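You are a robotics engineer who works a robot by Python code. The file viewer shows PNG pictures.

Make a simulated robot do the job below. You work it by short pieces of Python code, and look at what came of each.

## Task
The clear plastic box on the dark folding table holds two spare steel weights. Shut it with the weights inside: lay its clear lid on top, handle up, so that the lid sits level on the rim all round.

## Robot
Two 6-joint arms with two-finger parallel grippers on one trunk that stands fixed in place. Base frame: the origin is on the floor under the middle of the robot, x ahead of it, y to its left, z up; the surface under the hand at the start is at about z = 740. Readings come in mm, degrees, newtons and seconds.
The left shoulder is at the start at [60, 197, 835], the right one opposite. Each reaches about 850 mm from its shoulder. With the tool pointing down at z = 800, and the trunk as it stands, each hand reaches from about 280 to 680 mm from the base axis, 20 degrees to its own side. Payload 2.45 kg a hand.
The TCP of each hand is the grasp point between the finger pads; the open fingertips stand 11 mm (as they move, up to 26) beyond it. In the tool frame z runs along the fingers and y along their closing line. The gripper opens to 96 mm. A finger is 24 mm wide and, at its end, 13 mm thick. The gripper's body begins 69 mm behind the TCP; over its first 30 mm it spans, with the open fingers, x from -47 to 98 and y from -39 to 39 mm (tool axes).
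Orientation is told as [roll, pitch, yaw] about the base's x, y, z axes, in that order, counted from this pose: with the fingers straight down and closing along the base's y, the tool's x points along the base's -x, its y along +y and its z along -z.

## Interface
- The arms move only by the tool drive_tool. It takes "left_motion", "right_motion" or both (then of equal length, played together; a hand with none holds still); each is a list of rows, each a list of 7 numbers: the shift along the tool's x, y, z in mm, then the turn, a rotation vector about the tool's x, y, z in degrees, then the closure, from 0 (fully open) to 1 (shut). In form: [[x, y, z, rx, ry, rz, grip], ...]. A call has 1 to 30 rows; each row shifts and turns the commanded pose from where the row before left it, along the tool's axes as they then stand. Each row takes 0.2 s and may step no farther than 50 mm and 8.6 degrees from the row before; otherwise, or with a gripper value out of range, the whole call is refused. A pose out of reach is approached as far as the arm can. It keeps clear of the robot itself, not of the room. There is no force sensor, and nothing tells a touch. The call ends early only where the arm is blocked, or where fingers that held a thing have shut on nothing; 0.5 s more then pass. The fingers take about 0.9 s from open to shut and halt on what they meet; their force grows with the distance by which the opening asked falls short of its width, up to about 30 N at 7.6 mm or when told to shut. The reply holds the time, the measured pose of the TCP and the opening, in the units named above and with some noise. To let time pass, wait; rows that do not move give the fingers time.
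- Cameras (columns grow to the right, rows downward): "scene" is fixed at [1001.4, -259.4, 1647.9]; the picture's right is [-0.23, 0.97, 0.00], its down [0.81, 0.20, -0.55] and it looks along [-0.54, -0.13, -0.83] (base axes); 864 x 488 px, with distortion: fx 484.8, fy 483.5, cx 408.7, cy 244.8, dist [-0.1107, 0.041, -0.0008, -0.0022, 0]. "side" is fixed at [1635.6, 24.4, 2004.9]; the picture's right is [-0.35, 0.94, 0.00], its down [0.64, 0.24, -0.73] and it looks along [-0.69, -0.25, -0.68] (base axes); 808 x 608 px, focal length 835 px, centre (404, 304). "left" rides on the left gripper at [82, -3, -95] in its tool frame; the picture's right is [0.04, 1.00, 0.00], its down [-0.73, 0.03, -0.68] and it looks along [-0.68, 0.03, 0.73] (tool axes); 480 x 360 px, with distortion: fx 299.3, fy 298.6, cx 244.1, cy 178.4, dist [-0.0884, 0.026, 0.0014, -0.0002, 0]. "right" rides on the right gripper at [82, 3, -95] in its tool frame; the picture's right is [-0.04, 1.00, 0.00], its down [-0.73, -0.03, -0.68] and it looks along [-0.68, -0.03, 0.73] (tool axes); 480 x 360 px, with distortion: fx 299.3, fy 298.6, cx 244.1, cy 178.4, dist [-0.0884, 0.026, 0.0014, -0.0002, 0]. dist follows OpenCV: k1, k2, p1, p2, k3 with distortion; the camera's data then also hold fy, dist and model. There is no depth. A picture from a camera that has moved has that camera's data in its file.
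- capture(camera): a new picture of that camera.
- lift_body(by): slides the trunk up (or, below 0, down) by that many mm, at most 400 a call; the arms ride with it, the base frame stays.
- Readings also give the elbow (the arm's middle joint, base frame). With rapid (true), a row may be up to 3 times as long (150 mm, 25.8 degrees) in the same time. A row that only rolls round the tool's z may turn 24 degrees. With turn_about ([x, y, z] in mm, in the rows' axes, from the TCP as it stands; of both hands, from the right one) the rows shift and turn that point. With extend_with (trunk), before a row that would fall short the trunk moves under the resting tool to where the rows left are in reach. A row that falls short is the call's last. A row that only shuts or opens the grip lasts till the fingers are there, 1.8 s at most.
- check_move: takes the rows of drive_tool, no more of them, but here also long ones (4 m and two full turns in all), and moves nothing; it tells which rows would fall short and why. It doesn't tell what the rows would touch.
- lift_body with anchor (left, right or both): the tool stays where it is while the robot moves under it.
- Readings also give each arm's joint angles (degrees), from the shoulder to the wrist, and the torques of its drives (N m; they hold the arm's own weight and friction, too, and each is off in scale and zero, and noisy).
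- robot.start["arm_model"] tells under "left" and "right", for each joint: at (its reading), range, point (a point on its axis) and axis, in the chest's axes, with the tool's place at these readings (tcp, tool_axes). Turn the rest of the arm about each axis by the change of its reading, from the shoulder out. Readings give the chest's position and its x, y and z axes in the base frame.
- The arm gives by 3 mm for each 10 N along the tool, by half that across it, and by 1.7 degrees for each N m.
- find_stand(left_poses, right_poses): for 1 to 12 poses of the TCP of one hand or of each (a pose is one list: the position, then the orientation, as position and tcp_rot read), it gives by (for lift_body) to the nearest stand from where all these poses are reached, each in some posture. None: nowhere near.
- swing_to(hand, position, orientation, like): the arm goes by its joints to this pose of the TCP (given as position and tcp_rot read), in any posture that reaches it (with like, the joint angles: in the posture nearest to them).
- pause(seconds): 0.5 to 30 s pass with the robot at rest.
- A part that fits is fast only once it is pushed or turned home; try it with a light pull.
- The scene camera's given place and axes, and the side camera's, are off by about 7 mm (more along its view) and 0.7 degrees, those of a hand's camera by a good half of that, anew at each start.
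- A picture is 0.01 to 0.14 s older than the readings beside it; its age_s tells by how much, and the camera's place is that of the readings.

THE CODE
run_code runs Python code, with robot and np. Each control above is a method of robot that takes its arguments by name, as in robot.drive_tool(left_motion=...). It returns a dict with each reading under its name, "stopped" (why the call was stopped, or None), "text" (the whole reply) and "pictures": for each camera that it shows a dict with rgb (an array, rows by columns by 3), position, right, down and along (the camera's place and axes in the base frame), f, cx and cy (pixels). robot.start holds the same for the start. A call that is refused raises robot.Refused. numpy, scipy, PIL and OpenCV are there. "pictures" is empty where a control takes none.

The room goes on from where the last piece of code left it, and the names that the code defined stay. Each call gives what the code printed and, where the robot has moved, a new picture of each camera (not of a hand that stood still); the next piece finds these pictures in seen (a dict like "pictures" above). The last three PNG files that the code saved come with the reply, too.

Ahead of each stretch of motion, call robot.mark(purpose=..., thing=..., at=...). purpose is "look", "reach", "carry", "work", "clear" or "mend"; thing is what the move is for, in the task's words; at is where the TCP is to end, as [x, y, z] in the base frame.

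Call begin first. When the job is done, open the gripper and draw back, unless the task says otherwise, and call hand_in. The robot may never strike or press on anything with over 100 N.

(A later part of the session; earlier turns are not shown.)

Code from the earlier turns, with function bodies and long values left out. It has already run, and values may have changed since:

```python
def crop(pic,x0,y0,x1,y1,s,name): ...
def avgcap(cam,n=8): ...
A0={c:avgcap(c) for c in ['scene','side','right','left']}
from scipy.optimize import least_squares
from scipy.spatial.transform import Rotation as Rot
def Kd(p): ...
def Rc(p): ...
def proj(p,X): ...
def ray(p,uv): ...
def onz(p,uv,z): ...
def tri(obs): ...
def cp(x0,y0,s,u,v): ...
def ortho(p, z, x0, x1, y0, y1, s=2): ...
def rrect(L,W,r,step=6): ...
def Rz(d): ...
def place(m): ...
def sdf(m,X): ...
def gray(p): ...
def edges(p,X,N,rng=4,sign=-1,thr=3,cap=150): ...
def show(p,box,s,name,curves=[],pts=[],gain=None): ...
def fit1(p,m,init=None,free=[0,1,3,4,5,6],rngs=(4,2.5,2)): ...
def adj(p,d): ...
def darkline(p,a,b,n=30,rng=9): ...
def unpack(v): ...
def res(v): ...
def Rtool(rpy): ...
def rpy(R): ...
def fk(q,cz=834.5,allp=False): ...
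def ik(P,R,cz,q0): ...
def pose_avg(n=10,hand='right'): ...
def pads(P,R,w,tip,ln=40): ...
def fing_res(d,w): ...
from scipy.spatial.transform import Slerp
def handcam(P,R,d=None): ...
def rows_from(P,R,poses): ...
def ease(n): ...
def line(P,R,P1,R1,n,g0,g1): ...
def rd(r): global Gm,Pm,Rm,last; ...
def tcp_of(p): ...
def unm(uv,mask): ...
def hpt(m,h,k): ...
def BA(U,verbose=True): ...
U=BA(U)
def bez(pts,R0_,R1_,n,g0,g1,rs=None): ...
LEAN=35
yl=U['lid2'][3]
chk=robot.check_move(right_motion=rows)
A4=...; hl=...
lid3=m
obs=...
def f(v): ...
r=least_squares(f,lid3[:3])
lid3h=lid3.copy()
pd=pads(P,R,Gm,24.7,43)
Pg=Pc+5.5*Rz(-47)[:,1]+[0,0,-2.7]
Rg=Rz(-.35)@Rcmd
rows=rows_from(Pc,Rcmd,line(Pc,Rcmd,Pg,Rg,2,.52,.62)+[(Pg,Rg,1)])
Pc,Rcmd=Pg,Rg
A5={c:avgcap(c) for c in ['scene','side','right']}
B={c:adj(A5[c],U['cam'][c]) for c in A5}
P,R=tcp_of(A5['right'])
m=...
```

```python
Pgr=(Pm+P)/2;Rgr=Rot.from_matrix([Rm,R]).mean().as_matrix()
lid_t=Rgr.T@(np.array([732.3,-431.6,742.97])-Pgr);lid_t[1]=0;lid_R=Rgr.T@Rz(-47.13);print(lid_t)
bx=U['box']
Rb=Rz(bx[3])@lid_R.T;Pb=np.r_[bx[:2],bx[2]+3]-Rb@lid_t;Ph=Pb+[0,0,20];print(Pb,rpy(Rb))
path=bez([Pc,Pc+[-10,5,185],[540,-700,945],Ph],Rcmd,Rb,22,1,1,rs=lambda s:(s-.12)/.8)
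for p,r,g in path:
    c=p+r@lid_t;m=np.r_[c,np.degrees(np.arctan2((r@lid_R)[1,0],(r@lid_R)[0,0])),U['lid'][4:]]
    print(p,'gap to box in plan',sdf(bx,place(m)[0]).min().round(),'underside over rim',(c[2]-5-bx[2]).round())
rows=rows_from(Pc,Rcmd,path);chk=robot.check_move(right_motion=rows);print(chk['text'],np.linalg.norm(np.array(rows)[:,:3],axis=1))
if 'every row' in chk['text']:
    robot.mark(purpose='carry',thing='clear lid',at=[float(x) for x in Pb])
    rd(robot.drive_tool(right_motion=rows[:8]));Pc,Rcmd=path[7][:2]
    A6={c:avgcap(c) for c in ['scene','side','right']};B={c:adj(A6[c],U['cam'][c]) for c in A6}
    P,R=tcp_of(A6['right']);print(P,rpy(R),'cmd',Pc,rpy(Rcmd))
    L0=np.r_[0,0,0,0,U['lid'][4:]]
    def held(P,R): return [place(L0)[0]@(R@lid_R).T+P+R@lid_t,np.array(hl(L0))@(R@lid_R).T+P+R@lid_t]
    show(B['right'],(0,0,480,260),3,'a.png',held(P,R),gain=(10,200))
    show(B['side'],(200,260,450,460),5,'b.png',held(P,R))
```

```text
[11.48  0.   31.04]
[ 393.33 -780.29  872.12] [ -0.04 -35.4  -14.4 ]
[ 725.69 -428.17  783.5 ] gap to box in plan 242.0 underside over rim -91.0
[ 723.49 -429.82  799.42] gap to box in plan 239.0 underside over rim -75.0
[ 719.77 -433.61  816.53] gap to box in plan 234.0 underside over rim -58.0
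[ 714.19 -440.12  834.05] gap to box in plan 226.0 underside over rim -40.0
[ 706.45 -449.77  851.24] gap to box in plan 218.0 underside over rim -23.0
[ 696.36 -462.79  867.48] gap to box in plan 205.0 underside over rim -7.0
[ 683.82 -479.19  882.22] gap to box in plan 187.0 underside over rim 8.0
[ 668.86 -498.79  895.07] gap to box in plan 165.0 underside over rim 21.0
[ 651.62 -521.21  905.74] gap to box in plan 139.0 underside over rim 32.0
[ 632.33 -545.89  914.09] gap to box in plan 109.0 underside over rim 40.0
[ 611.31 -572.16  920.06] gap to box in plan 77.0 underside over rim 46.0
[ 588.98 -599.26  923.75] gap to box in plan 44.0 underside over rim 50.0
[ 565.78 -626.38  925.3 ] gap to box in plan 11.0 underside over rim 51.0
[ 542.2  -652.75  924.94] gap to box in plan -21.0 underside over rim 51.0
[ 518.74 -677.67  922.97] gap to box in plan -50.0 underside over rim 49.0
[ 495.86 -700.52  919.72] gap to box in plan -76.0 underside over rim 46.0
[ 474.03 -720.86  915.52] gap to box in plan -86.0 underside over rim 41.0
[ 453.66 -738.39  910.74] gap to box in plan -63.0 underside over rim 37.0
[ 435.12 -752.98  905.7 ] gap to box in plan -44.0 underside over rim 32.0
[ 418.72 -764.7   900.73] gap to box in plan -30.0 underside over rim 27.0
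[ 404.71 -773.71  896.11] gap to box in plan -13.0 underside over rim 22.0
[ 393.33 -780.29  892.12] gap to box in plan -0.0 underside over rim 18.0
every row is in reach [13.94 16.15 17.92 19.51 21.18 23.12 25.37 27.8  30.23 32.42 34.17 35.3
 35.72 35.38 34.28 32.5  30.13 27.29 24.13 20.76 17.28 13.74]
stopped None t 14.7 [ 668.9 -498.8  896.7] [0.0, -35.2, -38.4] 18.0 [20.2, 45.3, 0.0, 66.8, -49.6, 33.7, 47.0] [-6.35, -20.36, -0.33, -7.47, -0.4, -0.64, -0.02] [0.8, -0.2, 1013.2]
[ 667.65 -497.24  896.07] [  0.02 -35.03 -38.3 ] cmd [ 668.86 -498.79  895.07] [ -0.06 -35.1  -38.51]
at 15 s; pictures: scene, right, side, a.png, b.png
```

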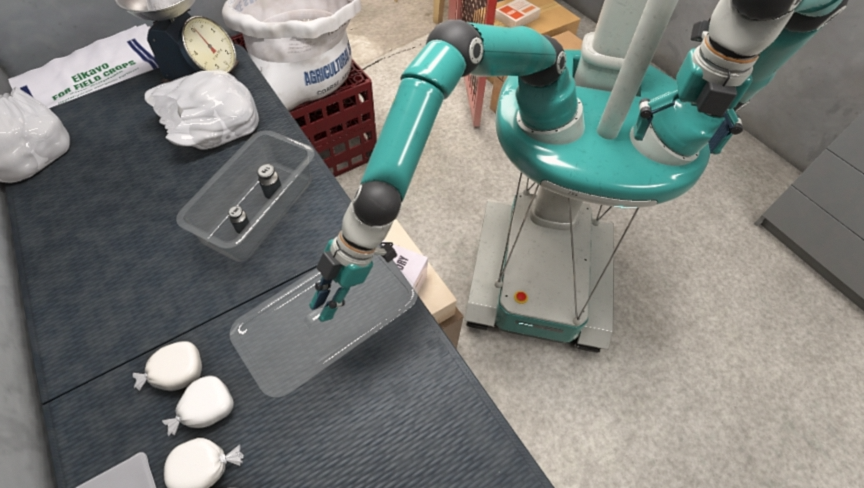

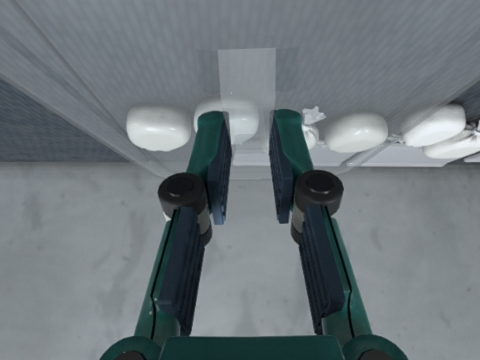

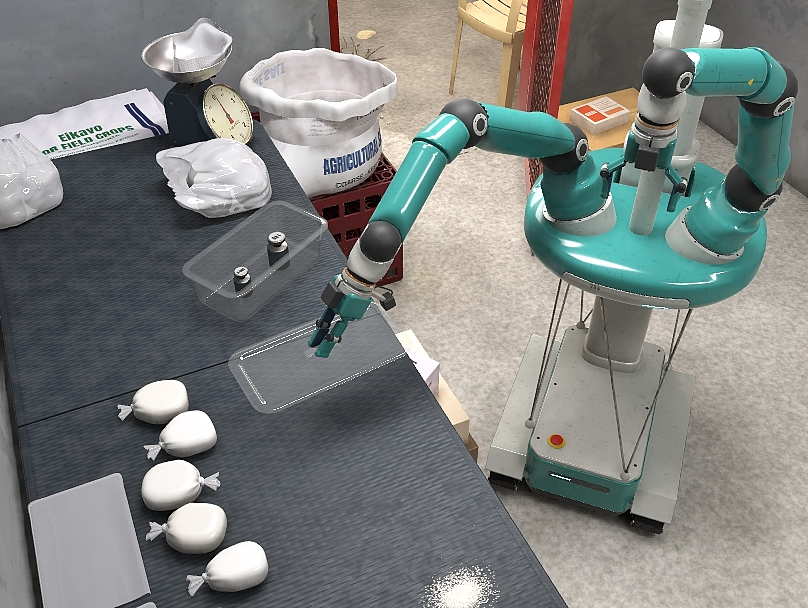

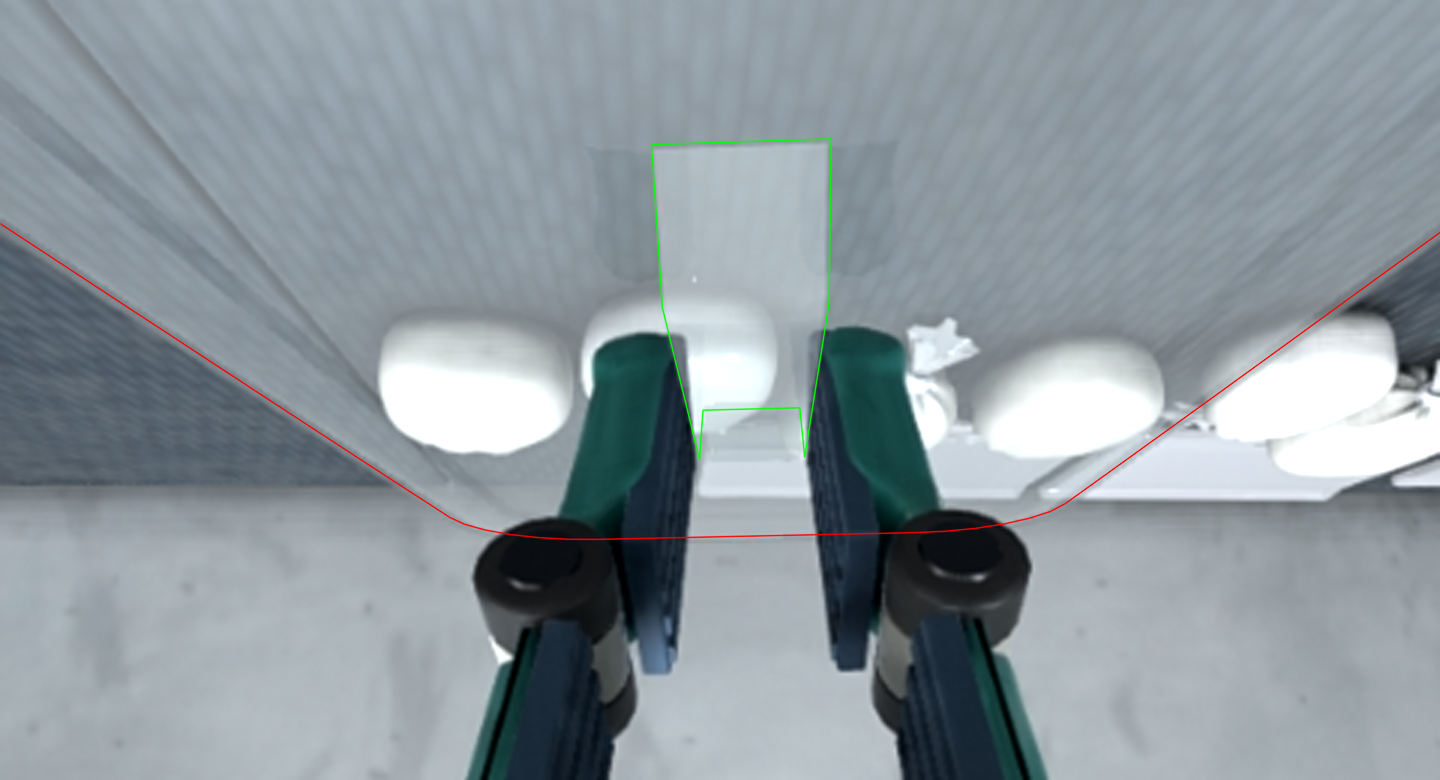

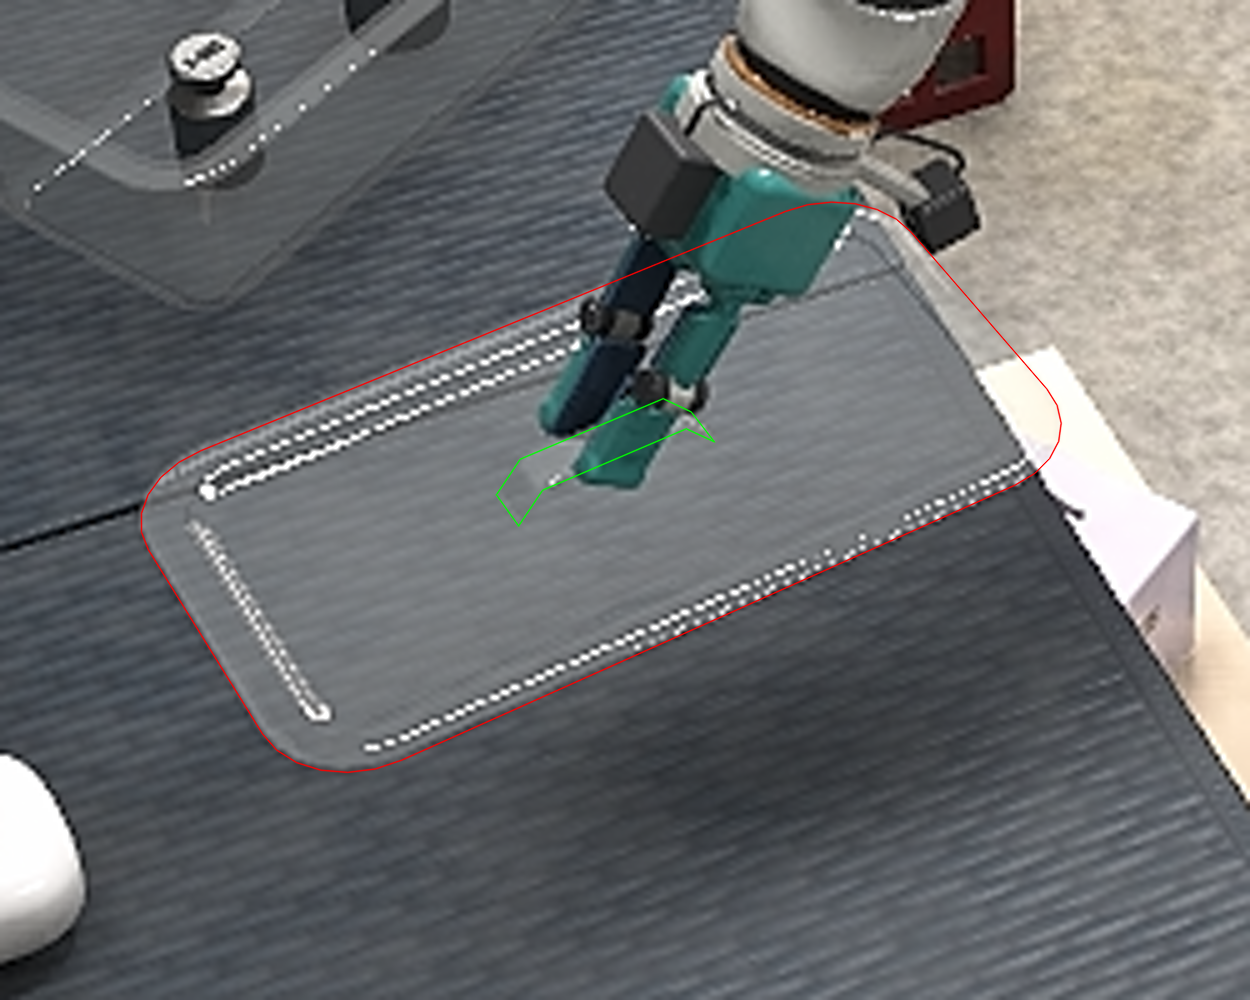

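```python
for c in['scene','side']:
    mb,uv,s=fit1(B[c],U['box'],free=[0,1,3],rngs=(2,1.5));print(' box',mb,len(uv),s)
assert np.linalg.norm(mb[:2]-bx[:2])<2
robot.mark(purpose='carry',thing='clear lid',at=[float(x) for x in Pb])
rd(robot.drive_tool(right_motion=rows[8:]));Pc,Rcmd=path[-1][:2]
A7={c:avgcap(c) for c in ['scene','side','right']};B={c:adj(A7[c],U['cam'][c]) for c in A7}
P,R=tcp_of(A7['right']);print(P,rpy(R),'cmd',Pc,rpy(Rcmd))
show(B['right'],(0,0,480,260),3,'a.png',held(P,R)+[place(bx)[0]],gain=(10,200))
show(B['side'],(170,175,345,335),7,'b.png',held(P,R)+[place(bx)[0]],gain=(40,190))
show(B['scene'],(155,105,335,275),7,'c.png',held(P,R)+[place(bx)[0]],gain=(40,190))
```

```text
box [ 401.62 -782.41  837.17  -14.45  325.58  176.57   36.64] 138 0.39661117942055757
 box [ 401.88 -782.44  837.17  -14.24  325.58  176.57   36.64] 129 0.32198245880175885
stopped None t 17.9 [ 392.6 -778.2  890.4] [0.3, -35.4, -14.6] 18.0 [67.4, 42.5, 0.0, 50.4, 27.8, 50.8, -69.9] [-3.2, -22.5, -0.23, -7.61, 0.7, -0.41, 0.04] [0.3, -0.4, 1013.2]
[ 392.43 -778.99  891.8 ] [  0.51 -35.38 -14.54] cmd [ 393.33 -780.29  892.12] [ -0.04 -35.4  -14.4 ]
at 18 s; pictures: scene, right, side, a.png, b.png, c.png
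```

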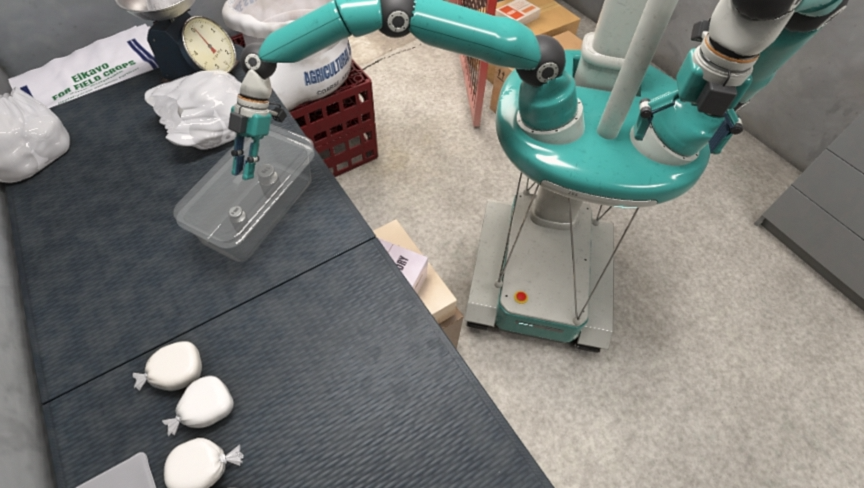

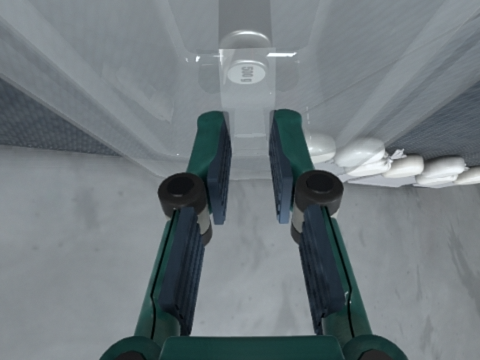

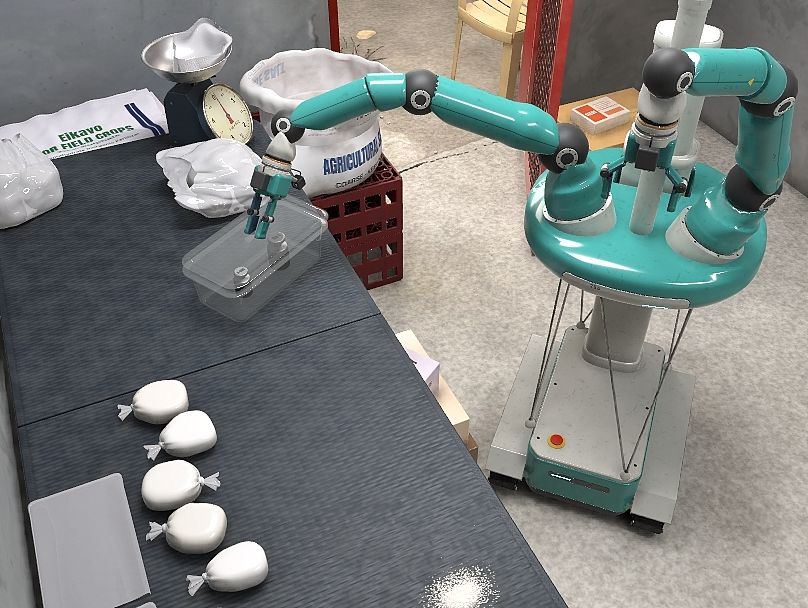

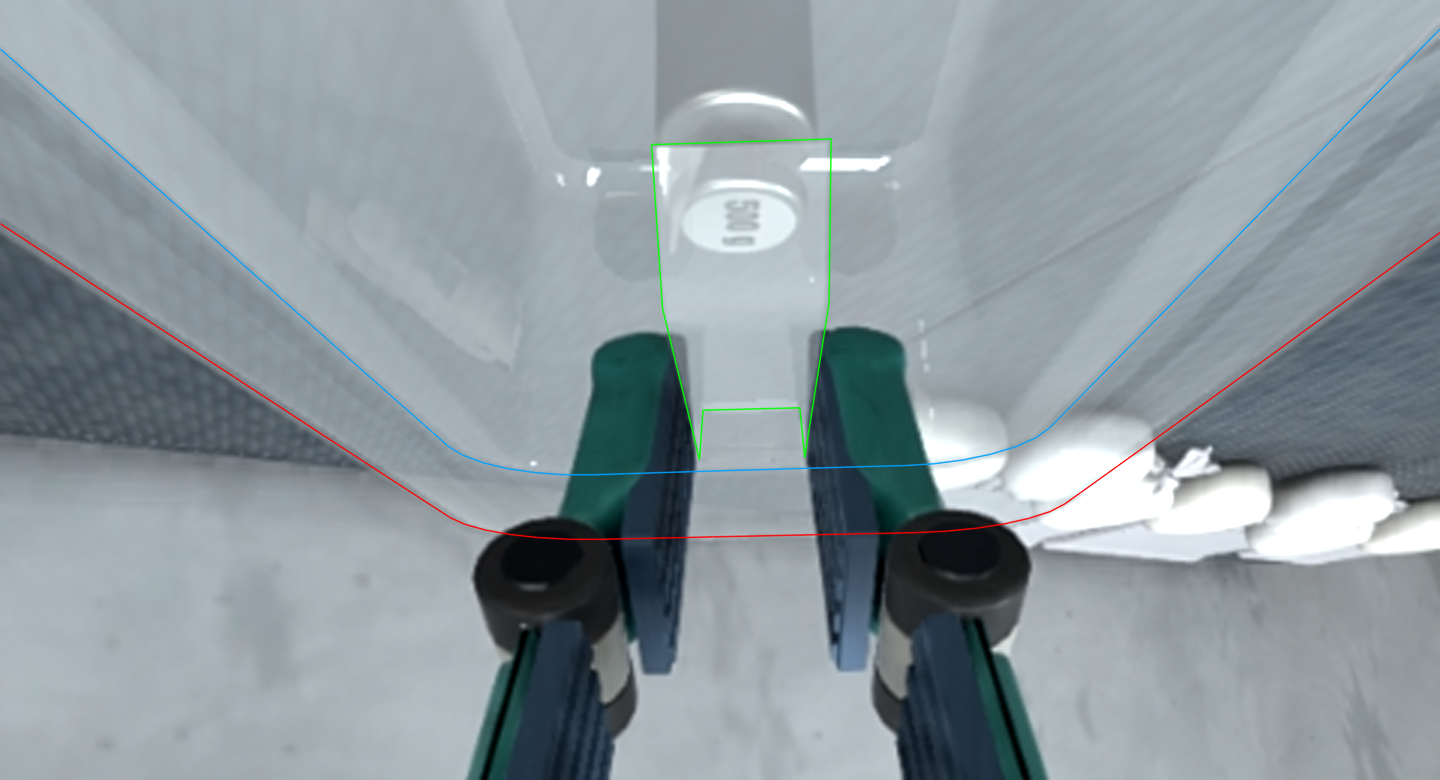

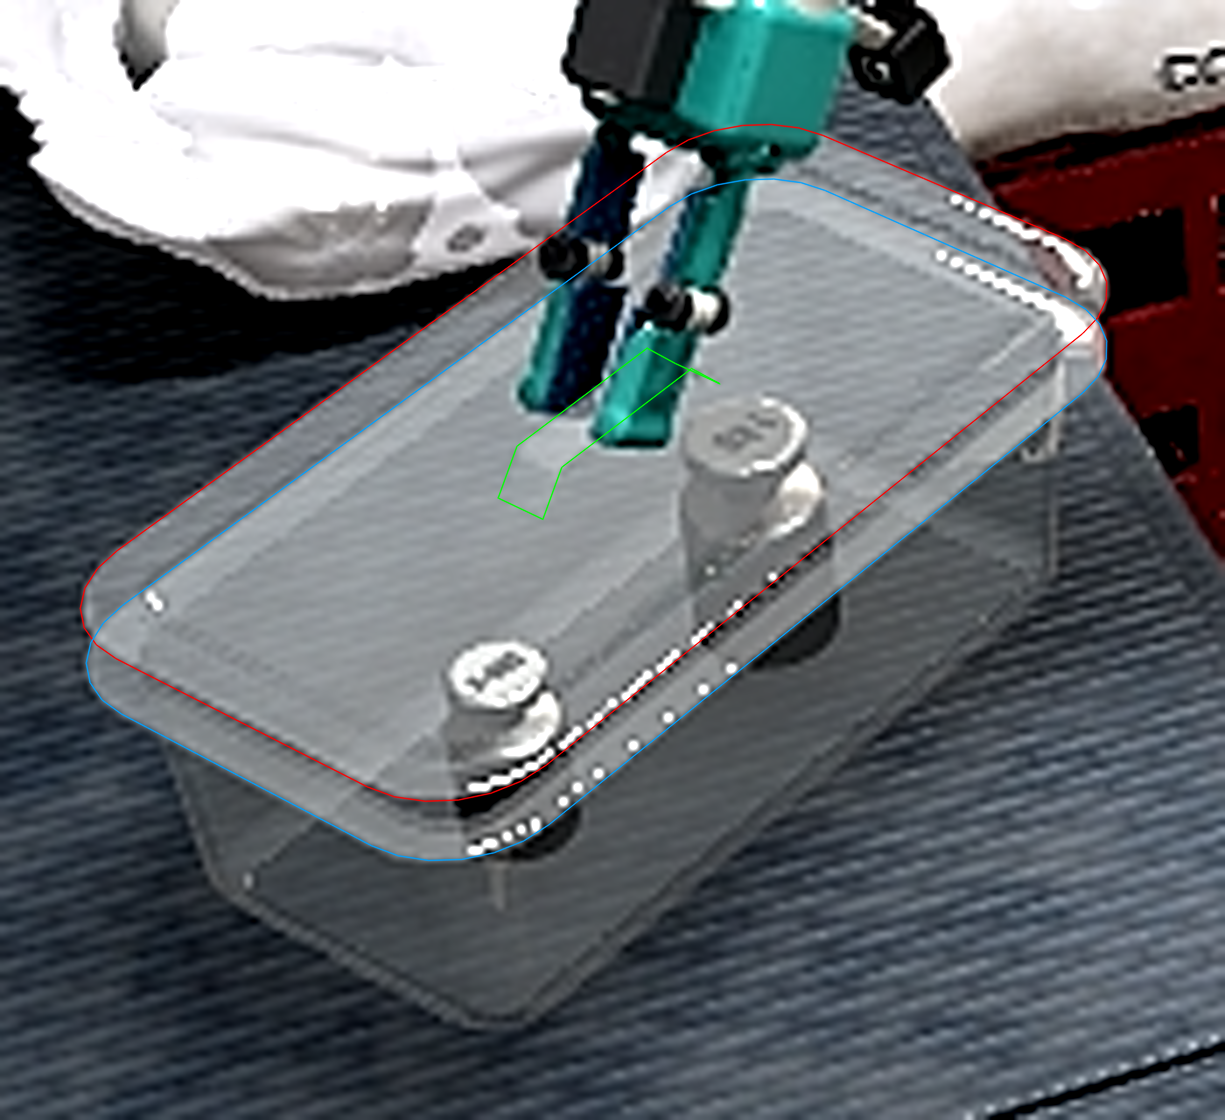

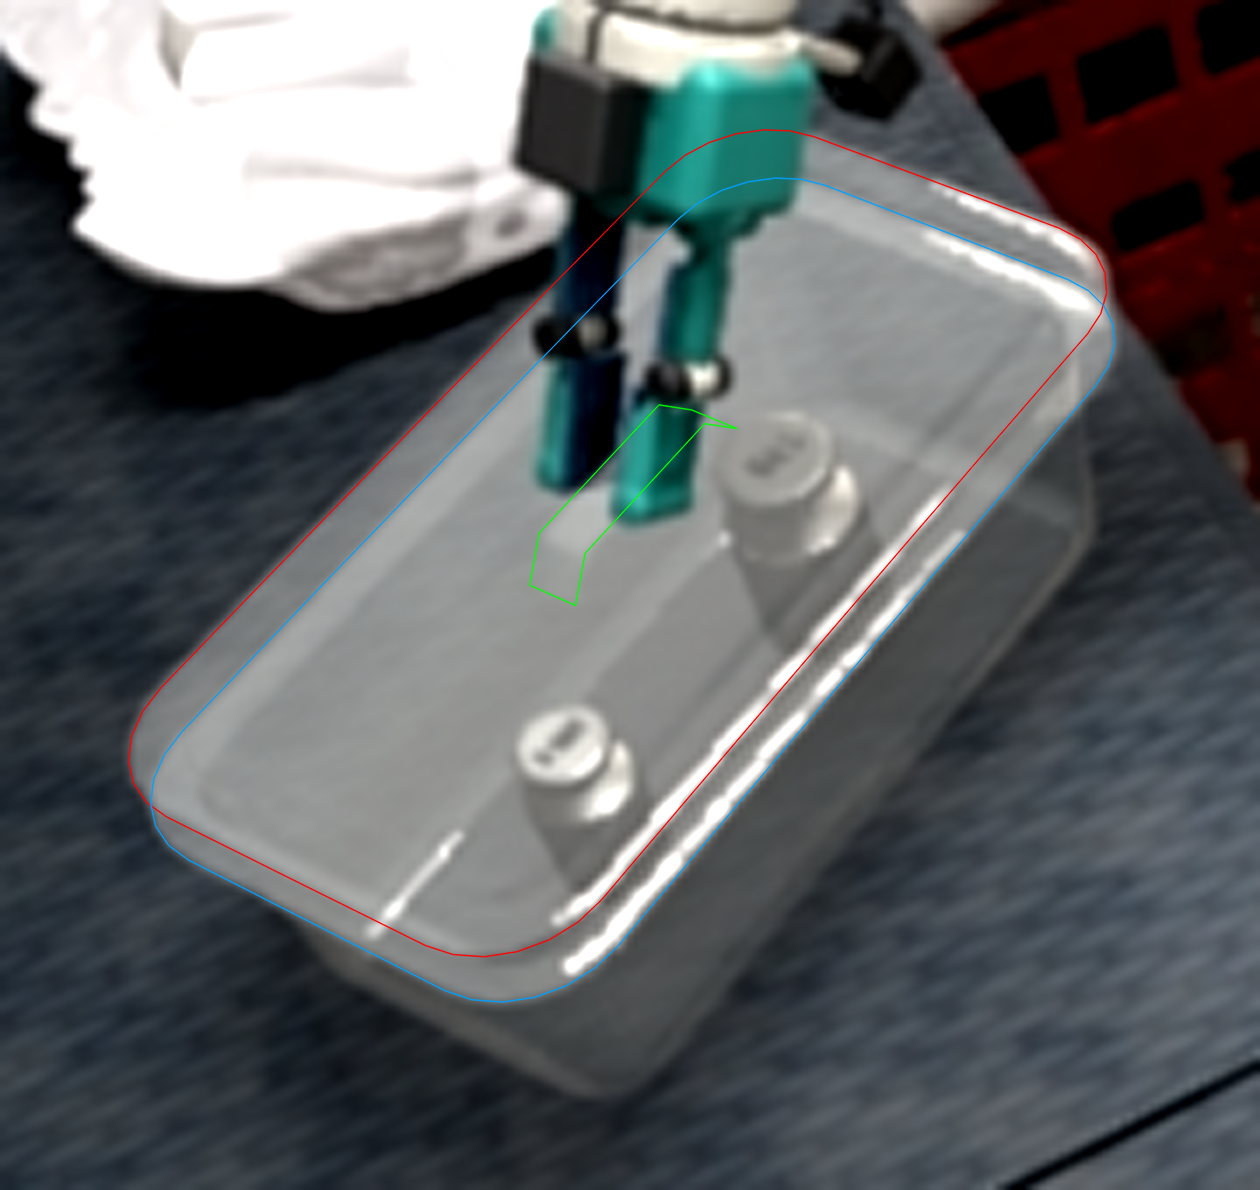

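```python
Pa=(P+Pm)/2;Ra=Rot.from_matrix([R,Rm]).mean().as_matrix()
c0=Pa+Ra@lid_t;eu=Rot.from_matrix(Ra@lid_R).as_euler('xyz',degrees=True);print('lid by arm',c0,eu,'offset in box axes',(c0-bx[:3])@Rz(bx[3]))
for c in['scene','side']:
    m,uv,s=fit1(B[c],np.r_[c0,eu[2],U['lid'][4:]],free=[0,1,3],rngs=(1.5,1.2));mb,uvb,sb=fit1(B[c],bx,free=[0,1,3],rngs=(1.2,))
    print(c,m[:4],len(uv),s,'offset',(m[:3]-bx[:3])@Rz(bx[3]),'box now',mb[:4])
p=B['right']
for nm,m0 in[('box',bx),('lid',np.r_[P+R@lid_t,eu[2],U['lid'][4:]])]:
    uv,_=edges(p,*place(m0),rng=5,thr=1.5,cap=200);uv=uv[((uv[:,0]<140)|(uv[:,0]>365))&(uv[:,1]<135)]
    X=(onz(p,uv,m0[2])-m0[:3])@Rz(m0[3])
    for sg in(-1,1):
        k=X[:,1]*sg>0;print(nm,sg,k.sum(),np.polyfit(X[k,0],X[k,1],1)*[57.3,1],np.median(X[k,1]))
print('w2 top seen',onz(p,cp(0,0,3,740,221),805.7),U['pts']['w2'])
```

```text
lid by arm [ 400.91 -780.55  859.15] [  0.36   0.01 -14.3 ] offset in box axes [-1.22  1.65 21.98]
scene [ 399.24 -781.06  859.15  -14.35] 118 0.4798587207725734 offset [-2.71  0.75 21.98] box now [ 401.91 -782.02  837.17  -14.42]
side [ 398.75 -782.14  859.15  -14.12] 109 0.5805134503290876 offset [-2.92 -0.43 21.98] box now [ 401.58 -782.31  837.17  -14.28]
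box -1 21 [  0.6  -87.55] -87.41472801407993
box 1 18 [-0.84 87.58] 86.99168162113091
lid -1 9 [  0.06 -88.73] -88.7253677162865
lid 1 9 [ 0.17 90.67] 90.6517537980235
w2 top seen [[ 462.38 -797.79  805.7 ]] [ 459.89 -796.97  805.74]
at 18 s; pictures: none, as the robot has not moved
```

```python
dR=Rot.from_rotvec(np.radians(-.35)*Rz(bx[3])[:,0]).as_matrix()
Rf=dR@Rcmd;Pf=Pc+Rcmd@lid_t+Rz(bx[3])@np.array([2.0,-1.3,-21.5])-Rf@lid_t
rows=rows_from(Pc,Rcmd,bez([Pc,np.r_[Pf[:2],Pc[2]-10],Pf+[0,0,4],Pf],Rcmd,Rf,6,1,1,rs=lambda s:s*2))
robot.mark(purpose='carry',thing='clear lid',at=[float(x) for x in Pf])
rd(robot.drive_tool(right_motion=rows));Pc,Rcmd=Pf,Rf
A8={c:avgcap(c) for c in ['scene','side','right']};B={c:adj(A8[c],U['cam'][c]) for c in A8}
P,R=tcp_of(A8['right']);print(P,rpy(R),'cmd',Pc,rpy(Rcmd))
Pa=(P+Pm)/2;Ra=Rot.from_matrix([R,Rm]).mean().as_matrix()
c0=Pa+Ra@lid_t;eu=Rot.from_matrix(Ra@lid_R).as_euler('xyz',degrees=True);print('lid by arm',c0,eu,'offset in box axes',(c0-bx[:3])@Rz(bx[3]))
show(B['right'],(0,0,480,260),3,'a.png',held(P,R)+[place(bx)[0]],gain=(10,200))
show(B['side'],(170,175,345,335),7,'b.png',[],gain=(40,190))
show(B['scene'],(155,105,335,275),7,'c.png',[],gain=(40,190))
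```

```text
stopped None t 19.3 [ 394.9 -782.2  872. ] [-0.1, -35.5, -14.4] 18.0 [67.4, 44.7, 0.0, 50.0, 28.5, 49.1, -71.3] [-1.41, -20.78, -0.19, -7.16, 0.45, -0.27, -0.12] [0.3, -0.1, 1013.3]
[ 393.7  -781.71  870.43] [  0.09 -35.48 -14.37] cmd [ 395.   -781.85  870.62] [ -0.47 -35.4  -14.16]
lid by arm [ 402.7  -784.11  839.28] [  0.03  -0.09 -14.35] offset in box axes [ 1.4  -1.36  2.11]
at 19 s; pictures: scene, right, side, a.png, b.png, c.png
```

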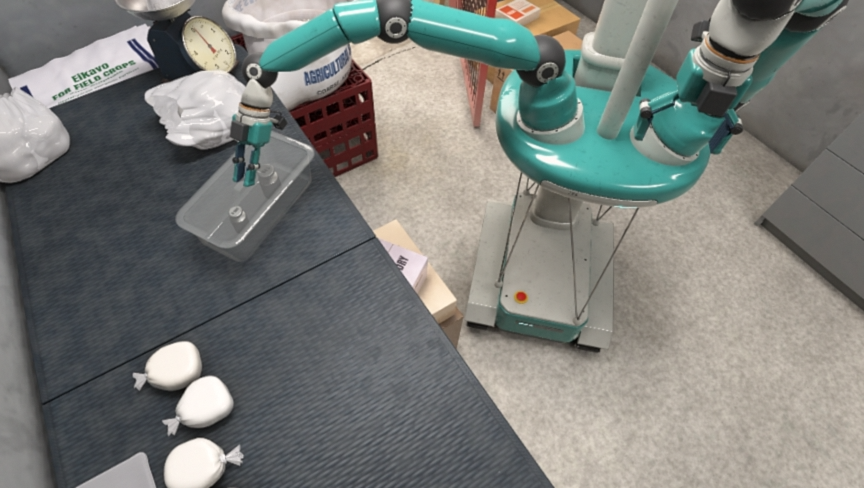

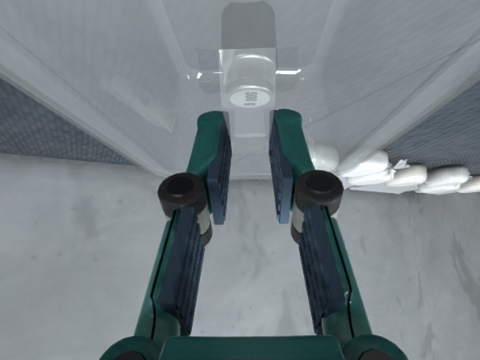

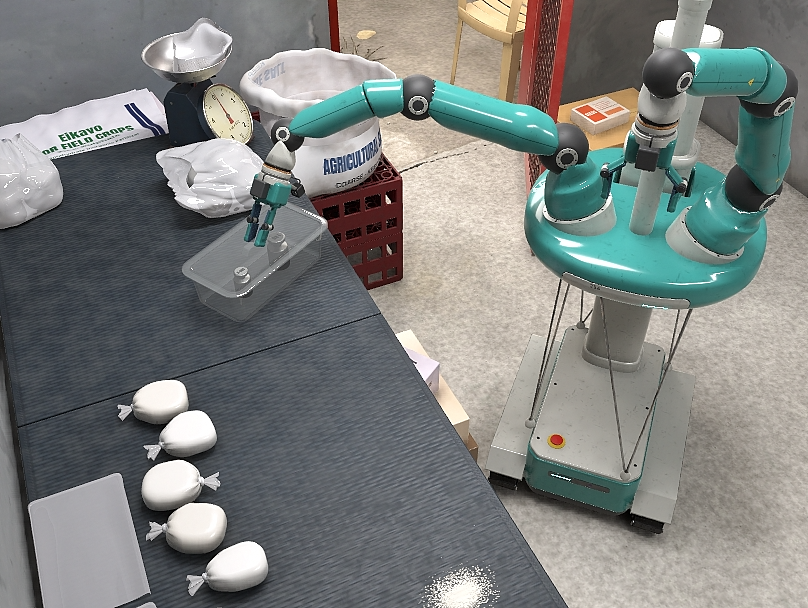

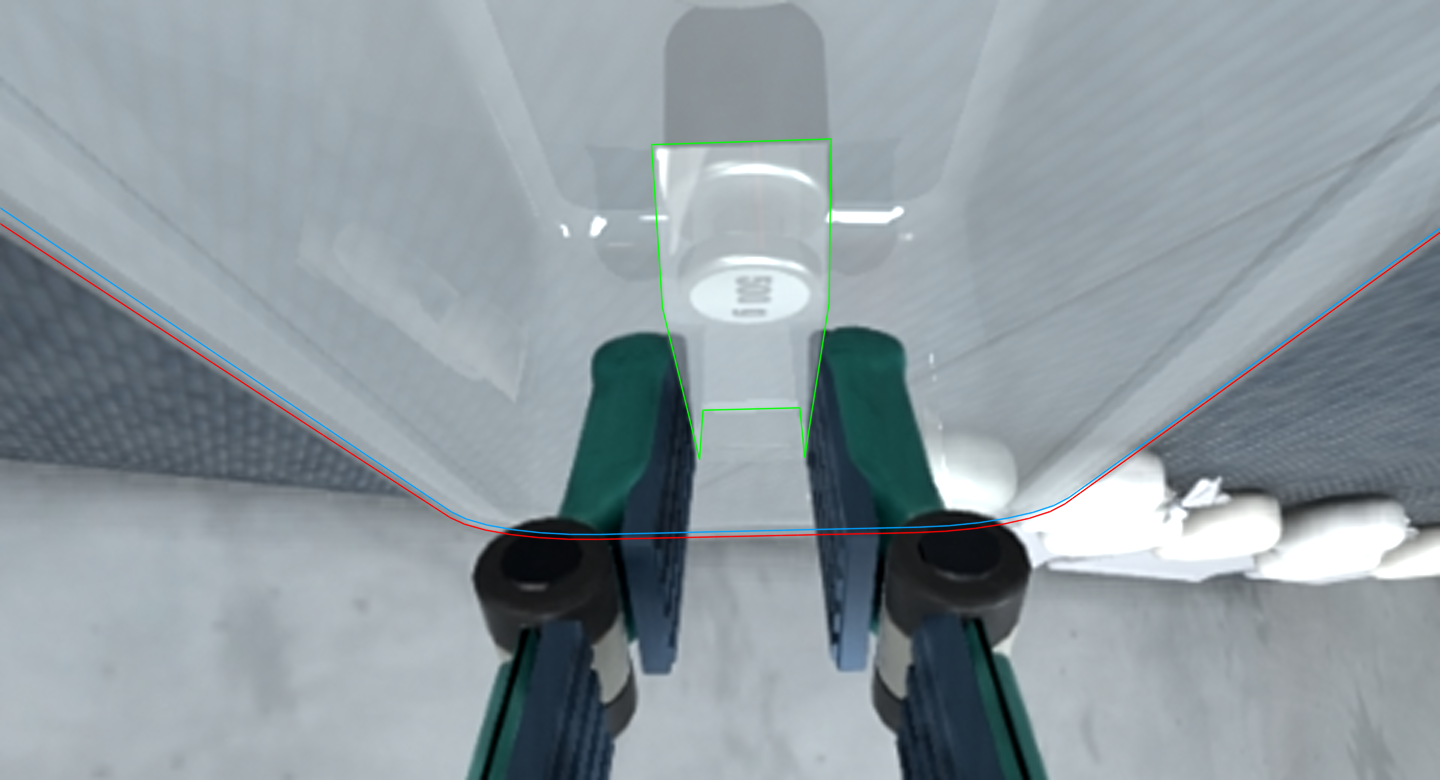

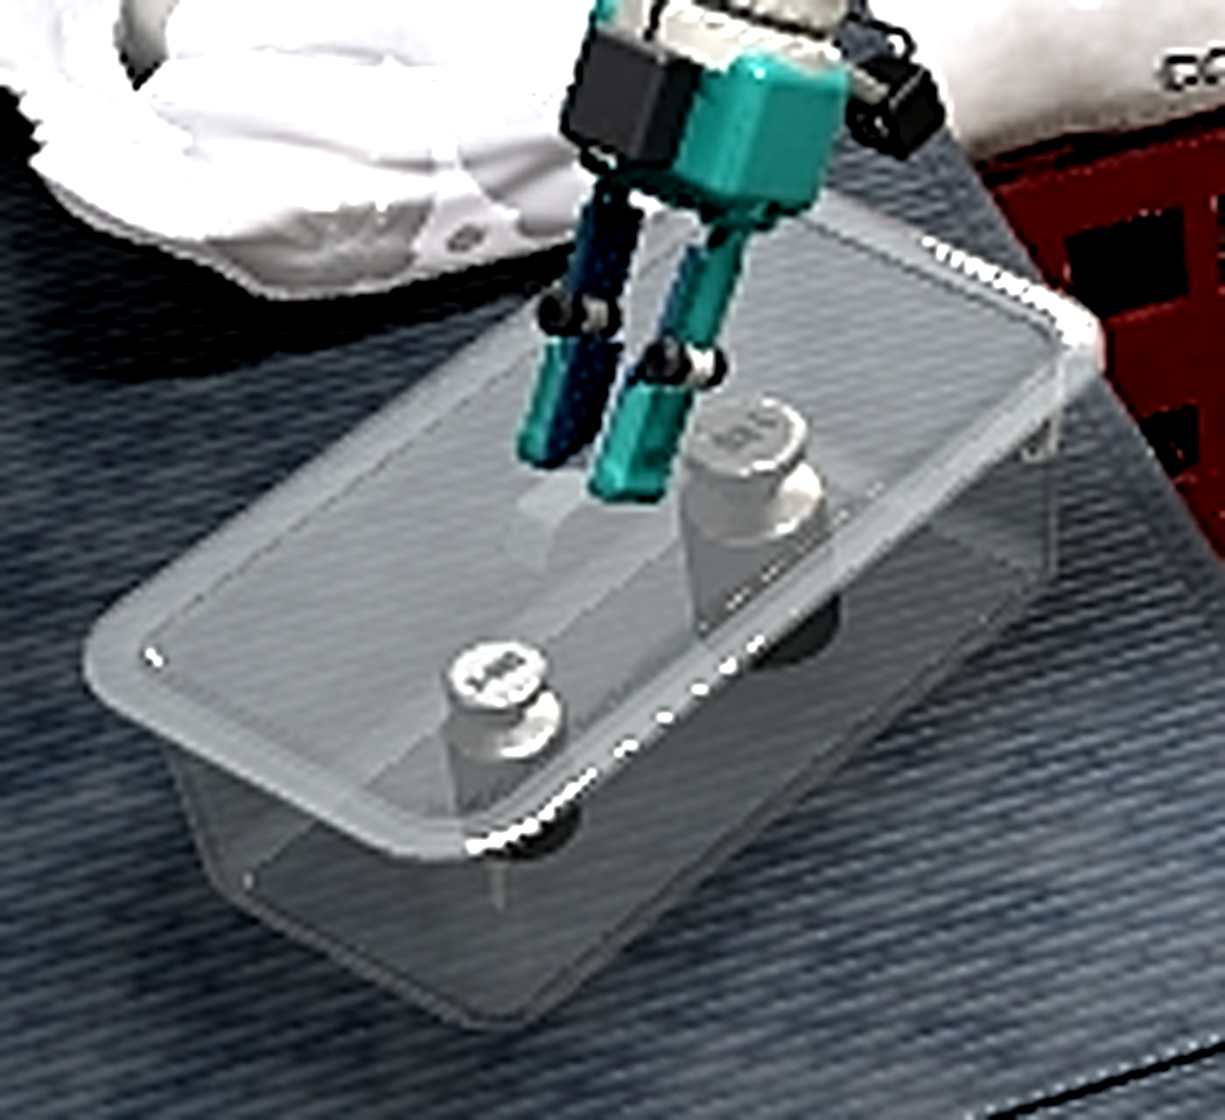

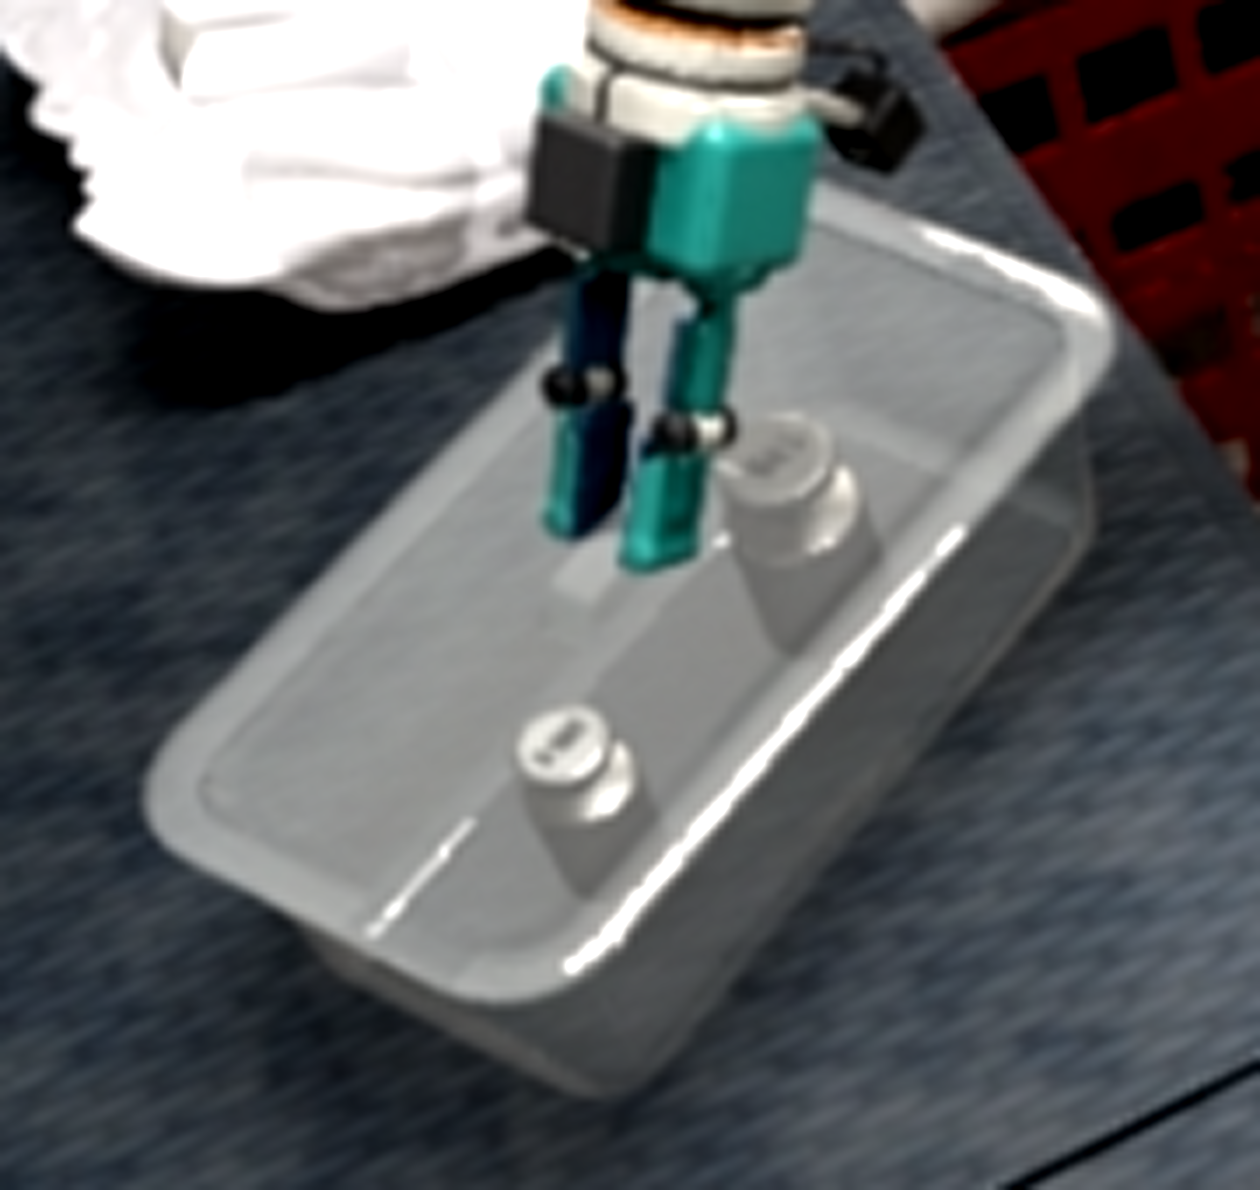

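```python
Pe=Pc+[-55,65,110]
rows=rows_from(Pc,Rcmd,[(Pc,Rcmd,.58)]+bez([Pc,Pc+[-10,4,65],Pe],Rcmd,Rcmd,7,.58,0))
rows[0][:6]=[0.]*6
for r_ in rows:r_[6]=float(np.clip(r_[6],0,1))
chk=robot.check_move(right_motion=rows);print(chk['text'])
if 'every row' in chk['text']:
    robot.mark(purpose='clear',thing='clear lid',at=[float(x) for x in Pe])
    rd(robot.drive_tool(right_motion=rows));Pc=Pe
    A9={c:avgcap(c) for c in ['scene','side','right']};B={c:adj(A9[c],U['cam'][c]) for c in A9}
    for c in['scene','side']:
        for nm,p in[('open box',adj(A0[c],U['cam'][c])),('held',adj(A8[c],U['cam'][c])),('now',B[c])]:
            uv,_=edges(p,*place(bx),rng=2.5);X=onz(p,uv,bx[2]);d=sdf(bx,X);q=(X-bx[:3])@Rz(bx[3])
            print(c,nm,[round(float(np.median(d[k])),2) for k in[(q[:,0]>150)&(abs(q[:,1])<55),(q[:,0]<-150)&(abs(q[:,1])<55),(q[:,1]>75)&(abs(q[:,0])<125),(q[:,1]<-75)&(q[:,0]>0)&(q[:,0]<125)]])
    show(B['right'],(0,0,480,260),3,'a.png',[],gain=(10,200))
    show(B['side'],(170,175,345,335),7,'b.png',[],gain=(40,190))
    show(B['scene'],(155,105,335,275),7,'c.png',[],gain=(40,190))
```

```text
every row is in reach
stopped None t 21.8 [ 340.8 -716.4  978.3] [-0.2, -35.6, -14.4] 95.7 [69.2, 19.9, 0.0, 77.3, 30.8, 47.5, -75.0] [-1.91, -17.59, -0.32, -7.03, 0.49, -0.12, 0.04] [0.2, -0.2, 1013.2]
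scene open box [-0.0, -0.0, 0.27, 0.29]
scene held [0.45, 1.49, 0.0, 2.63]
scene now [0.22, 1.78, 0.0, 2.59]
side open box [-0.0, -0.66, -0.29, -0.61]
side held [-0.25, 0.49, -1.11, 2.13]
side now [-0.26, 0.66, -1.13, 2.11]
at 22 s; pictures: scene, right, side, a.png, b.png, c.png
```

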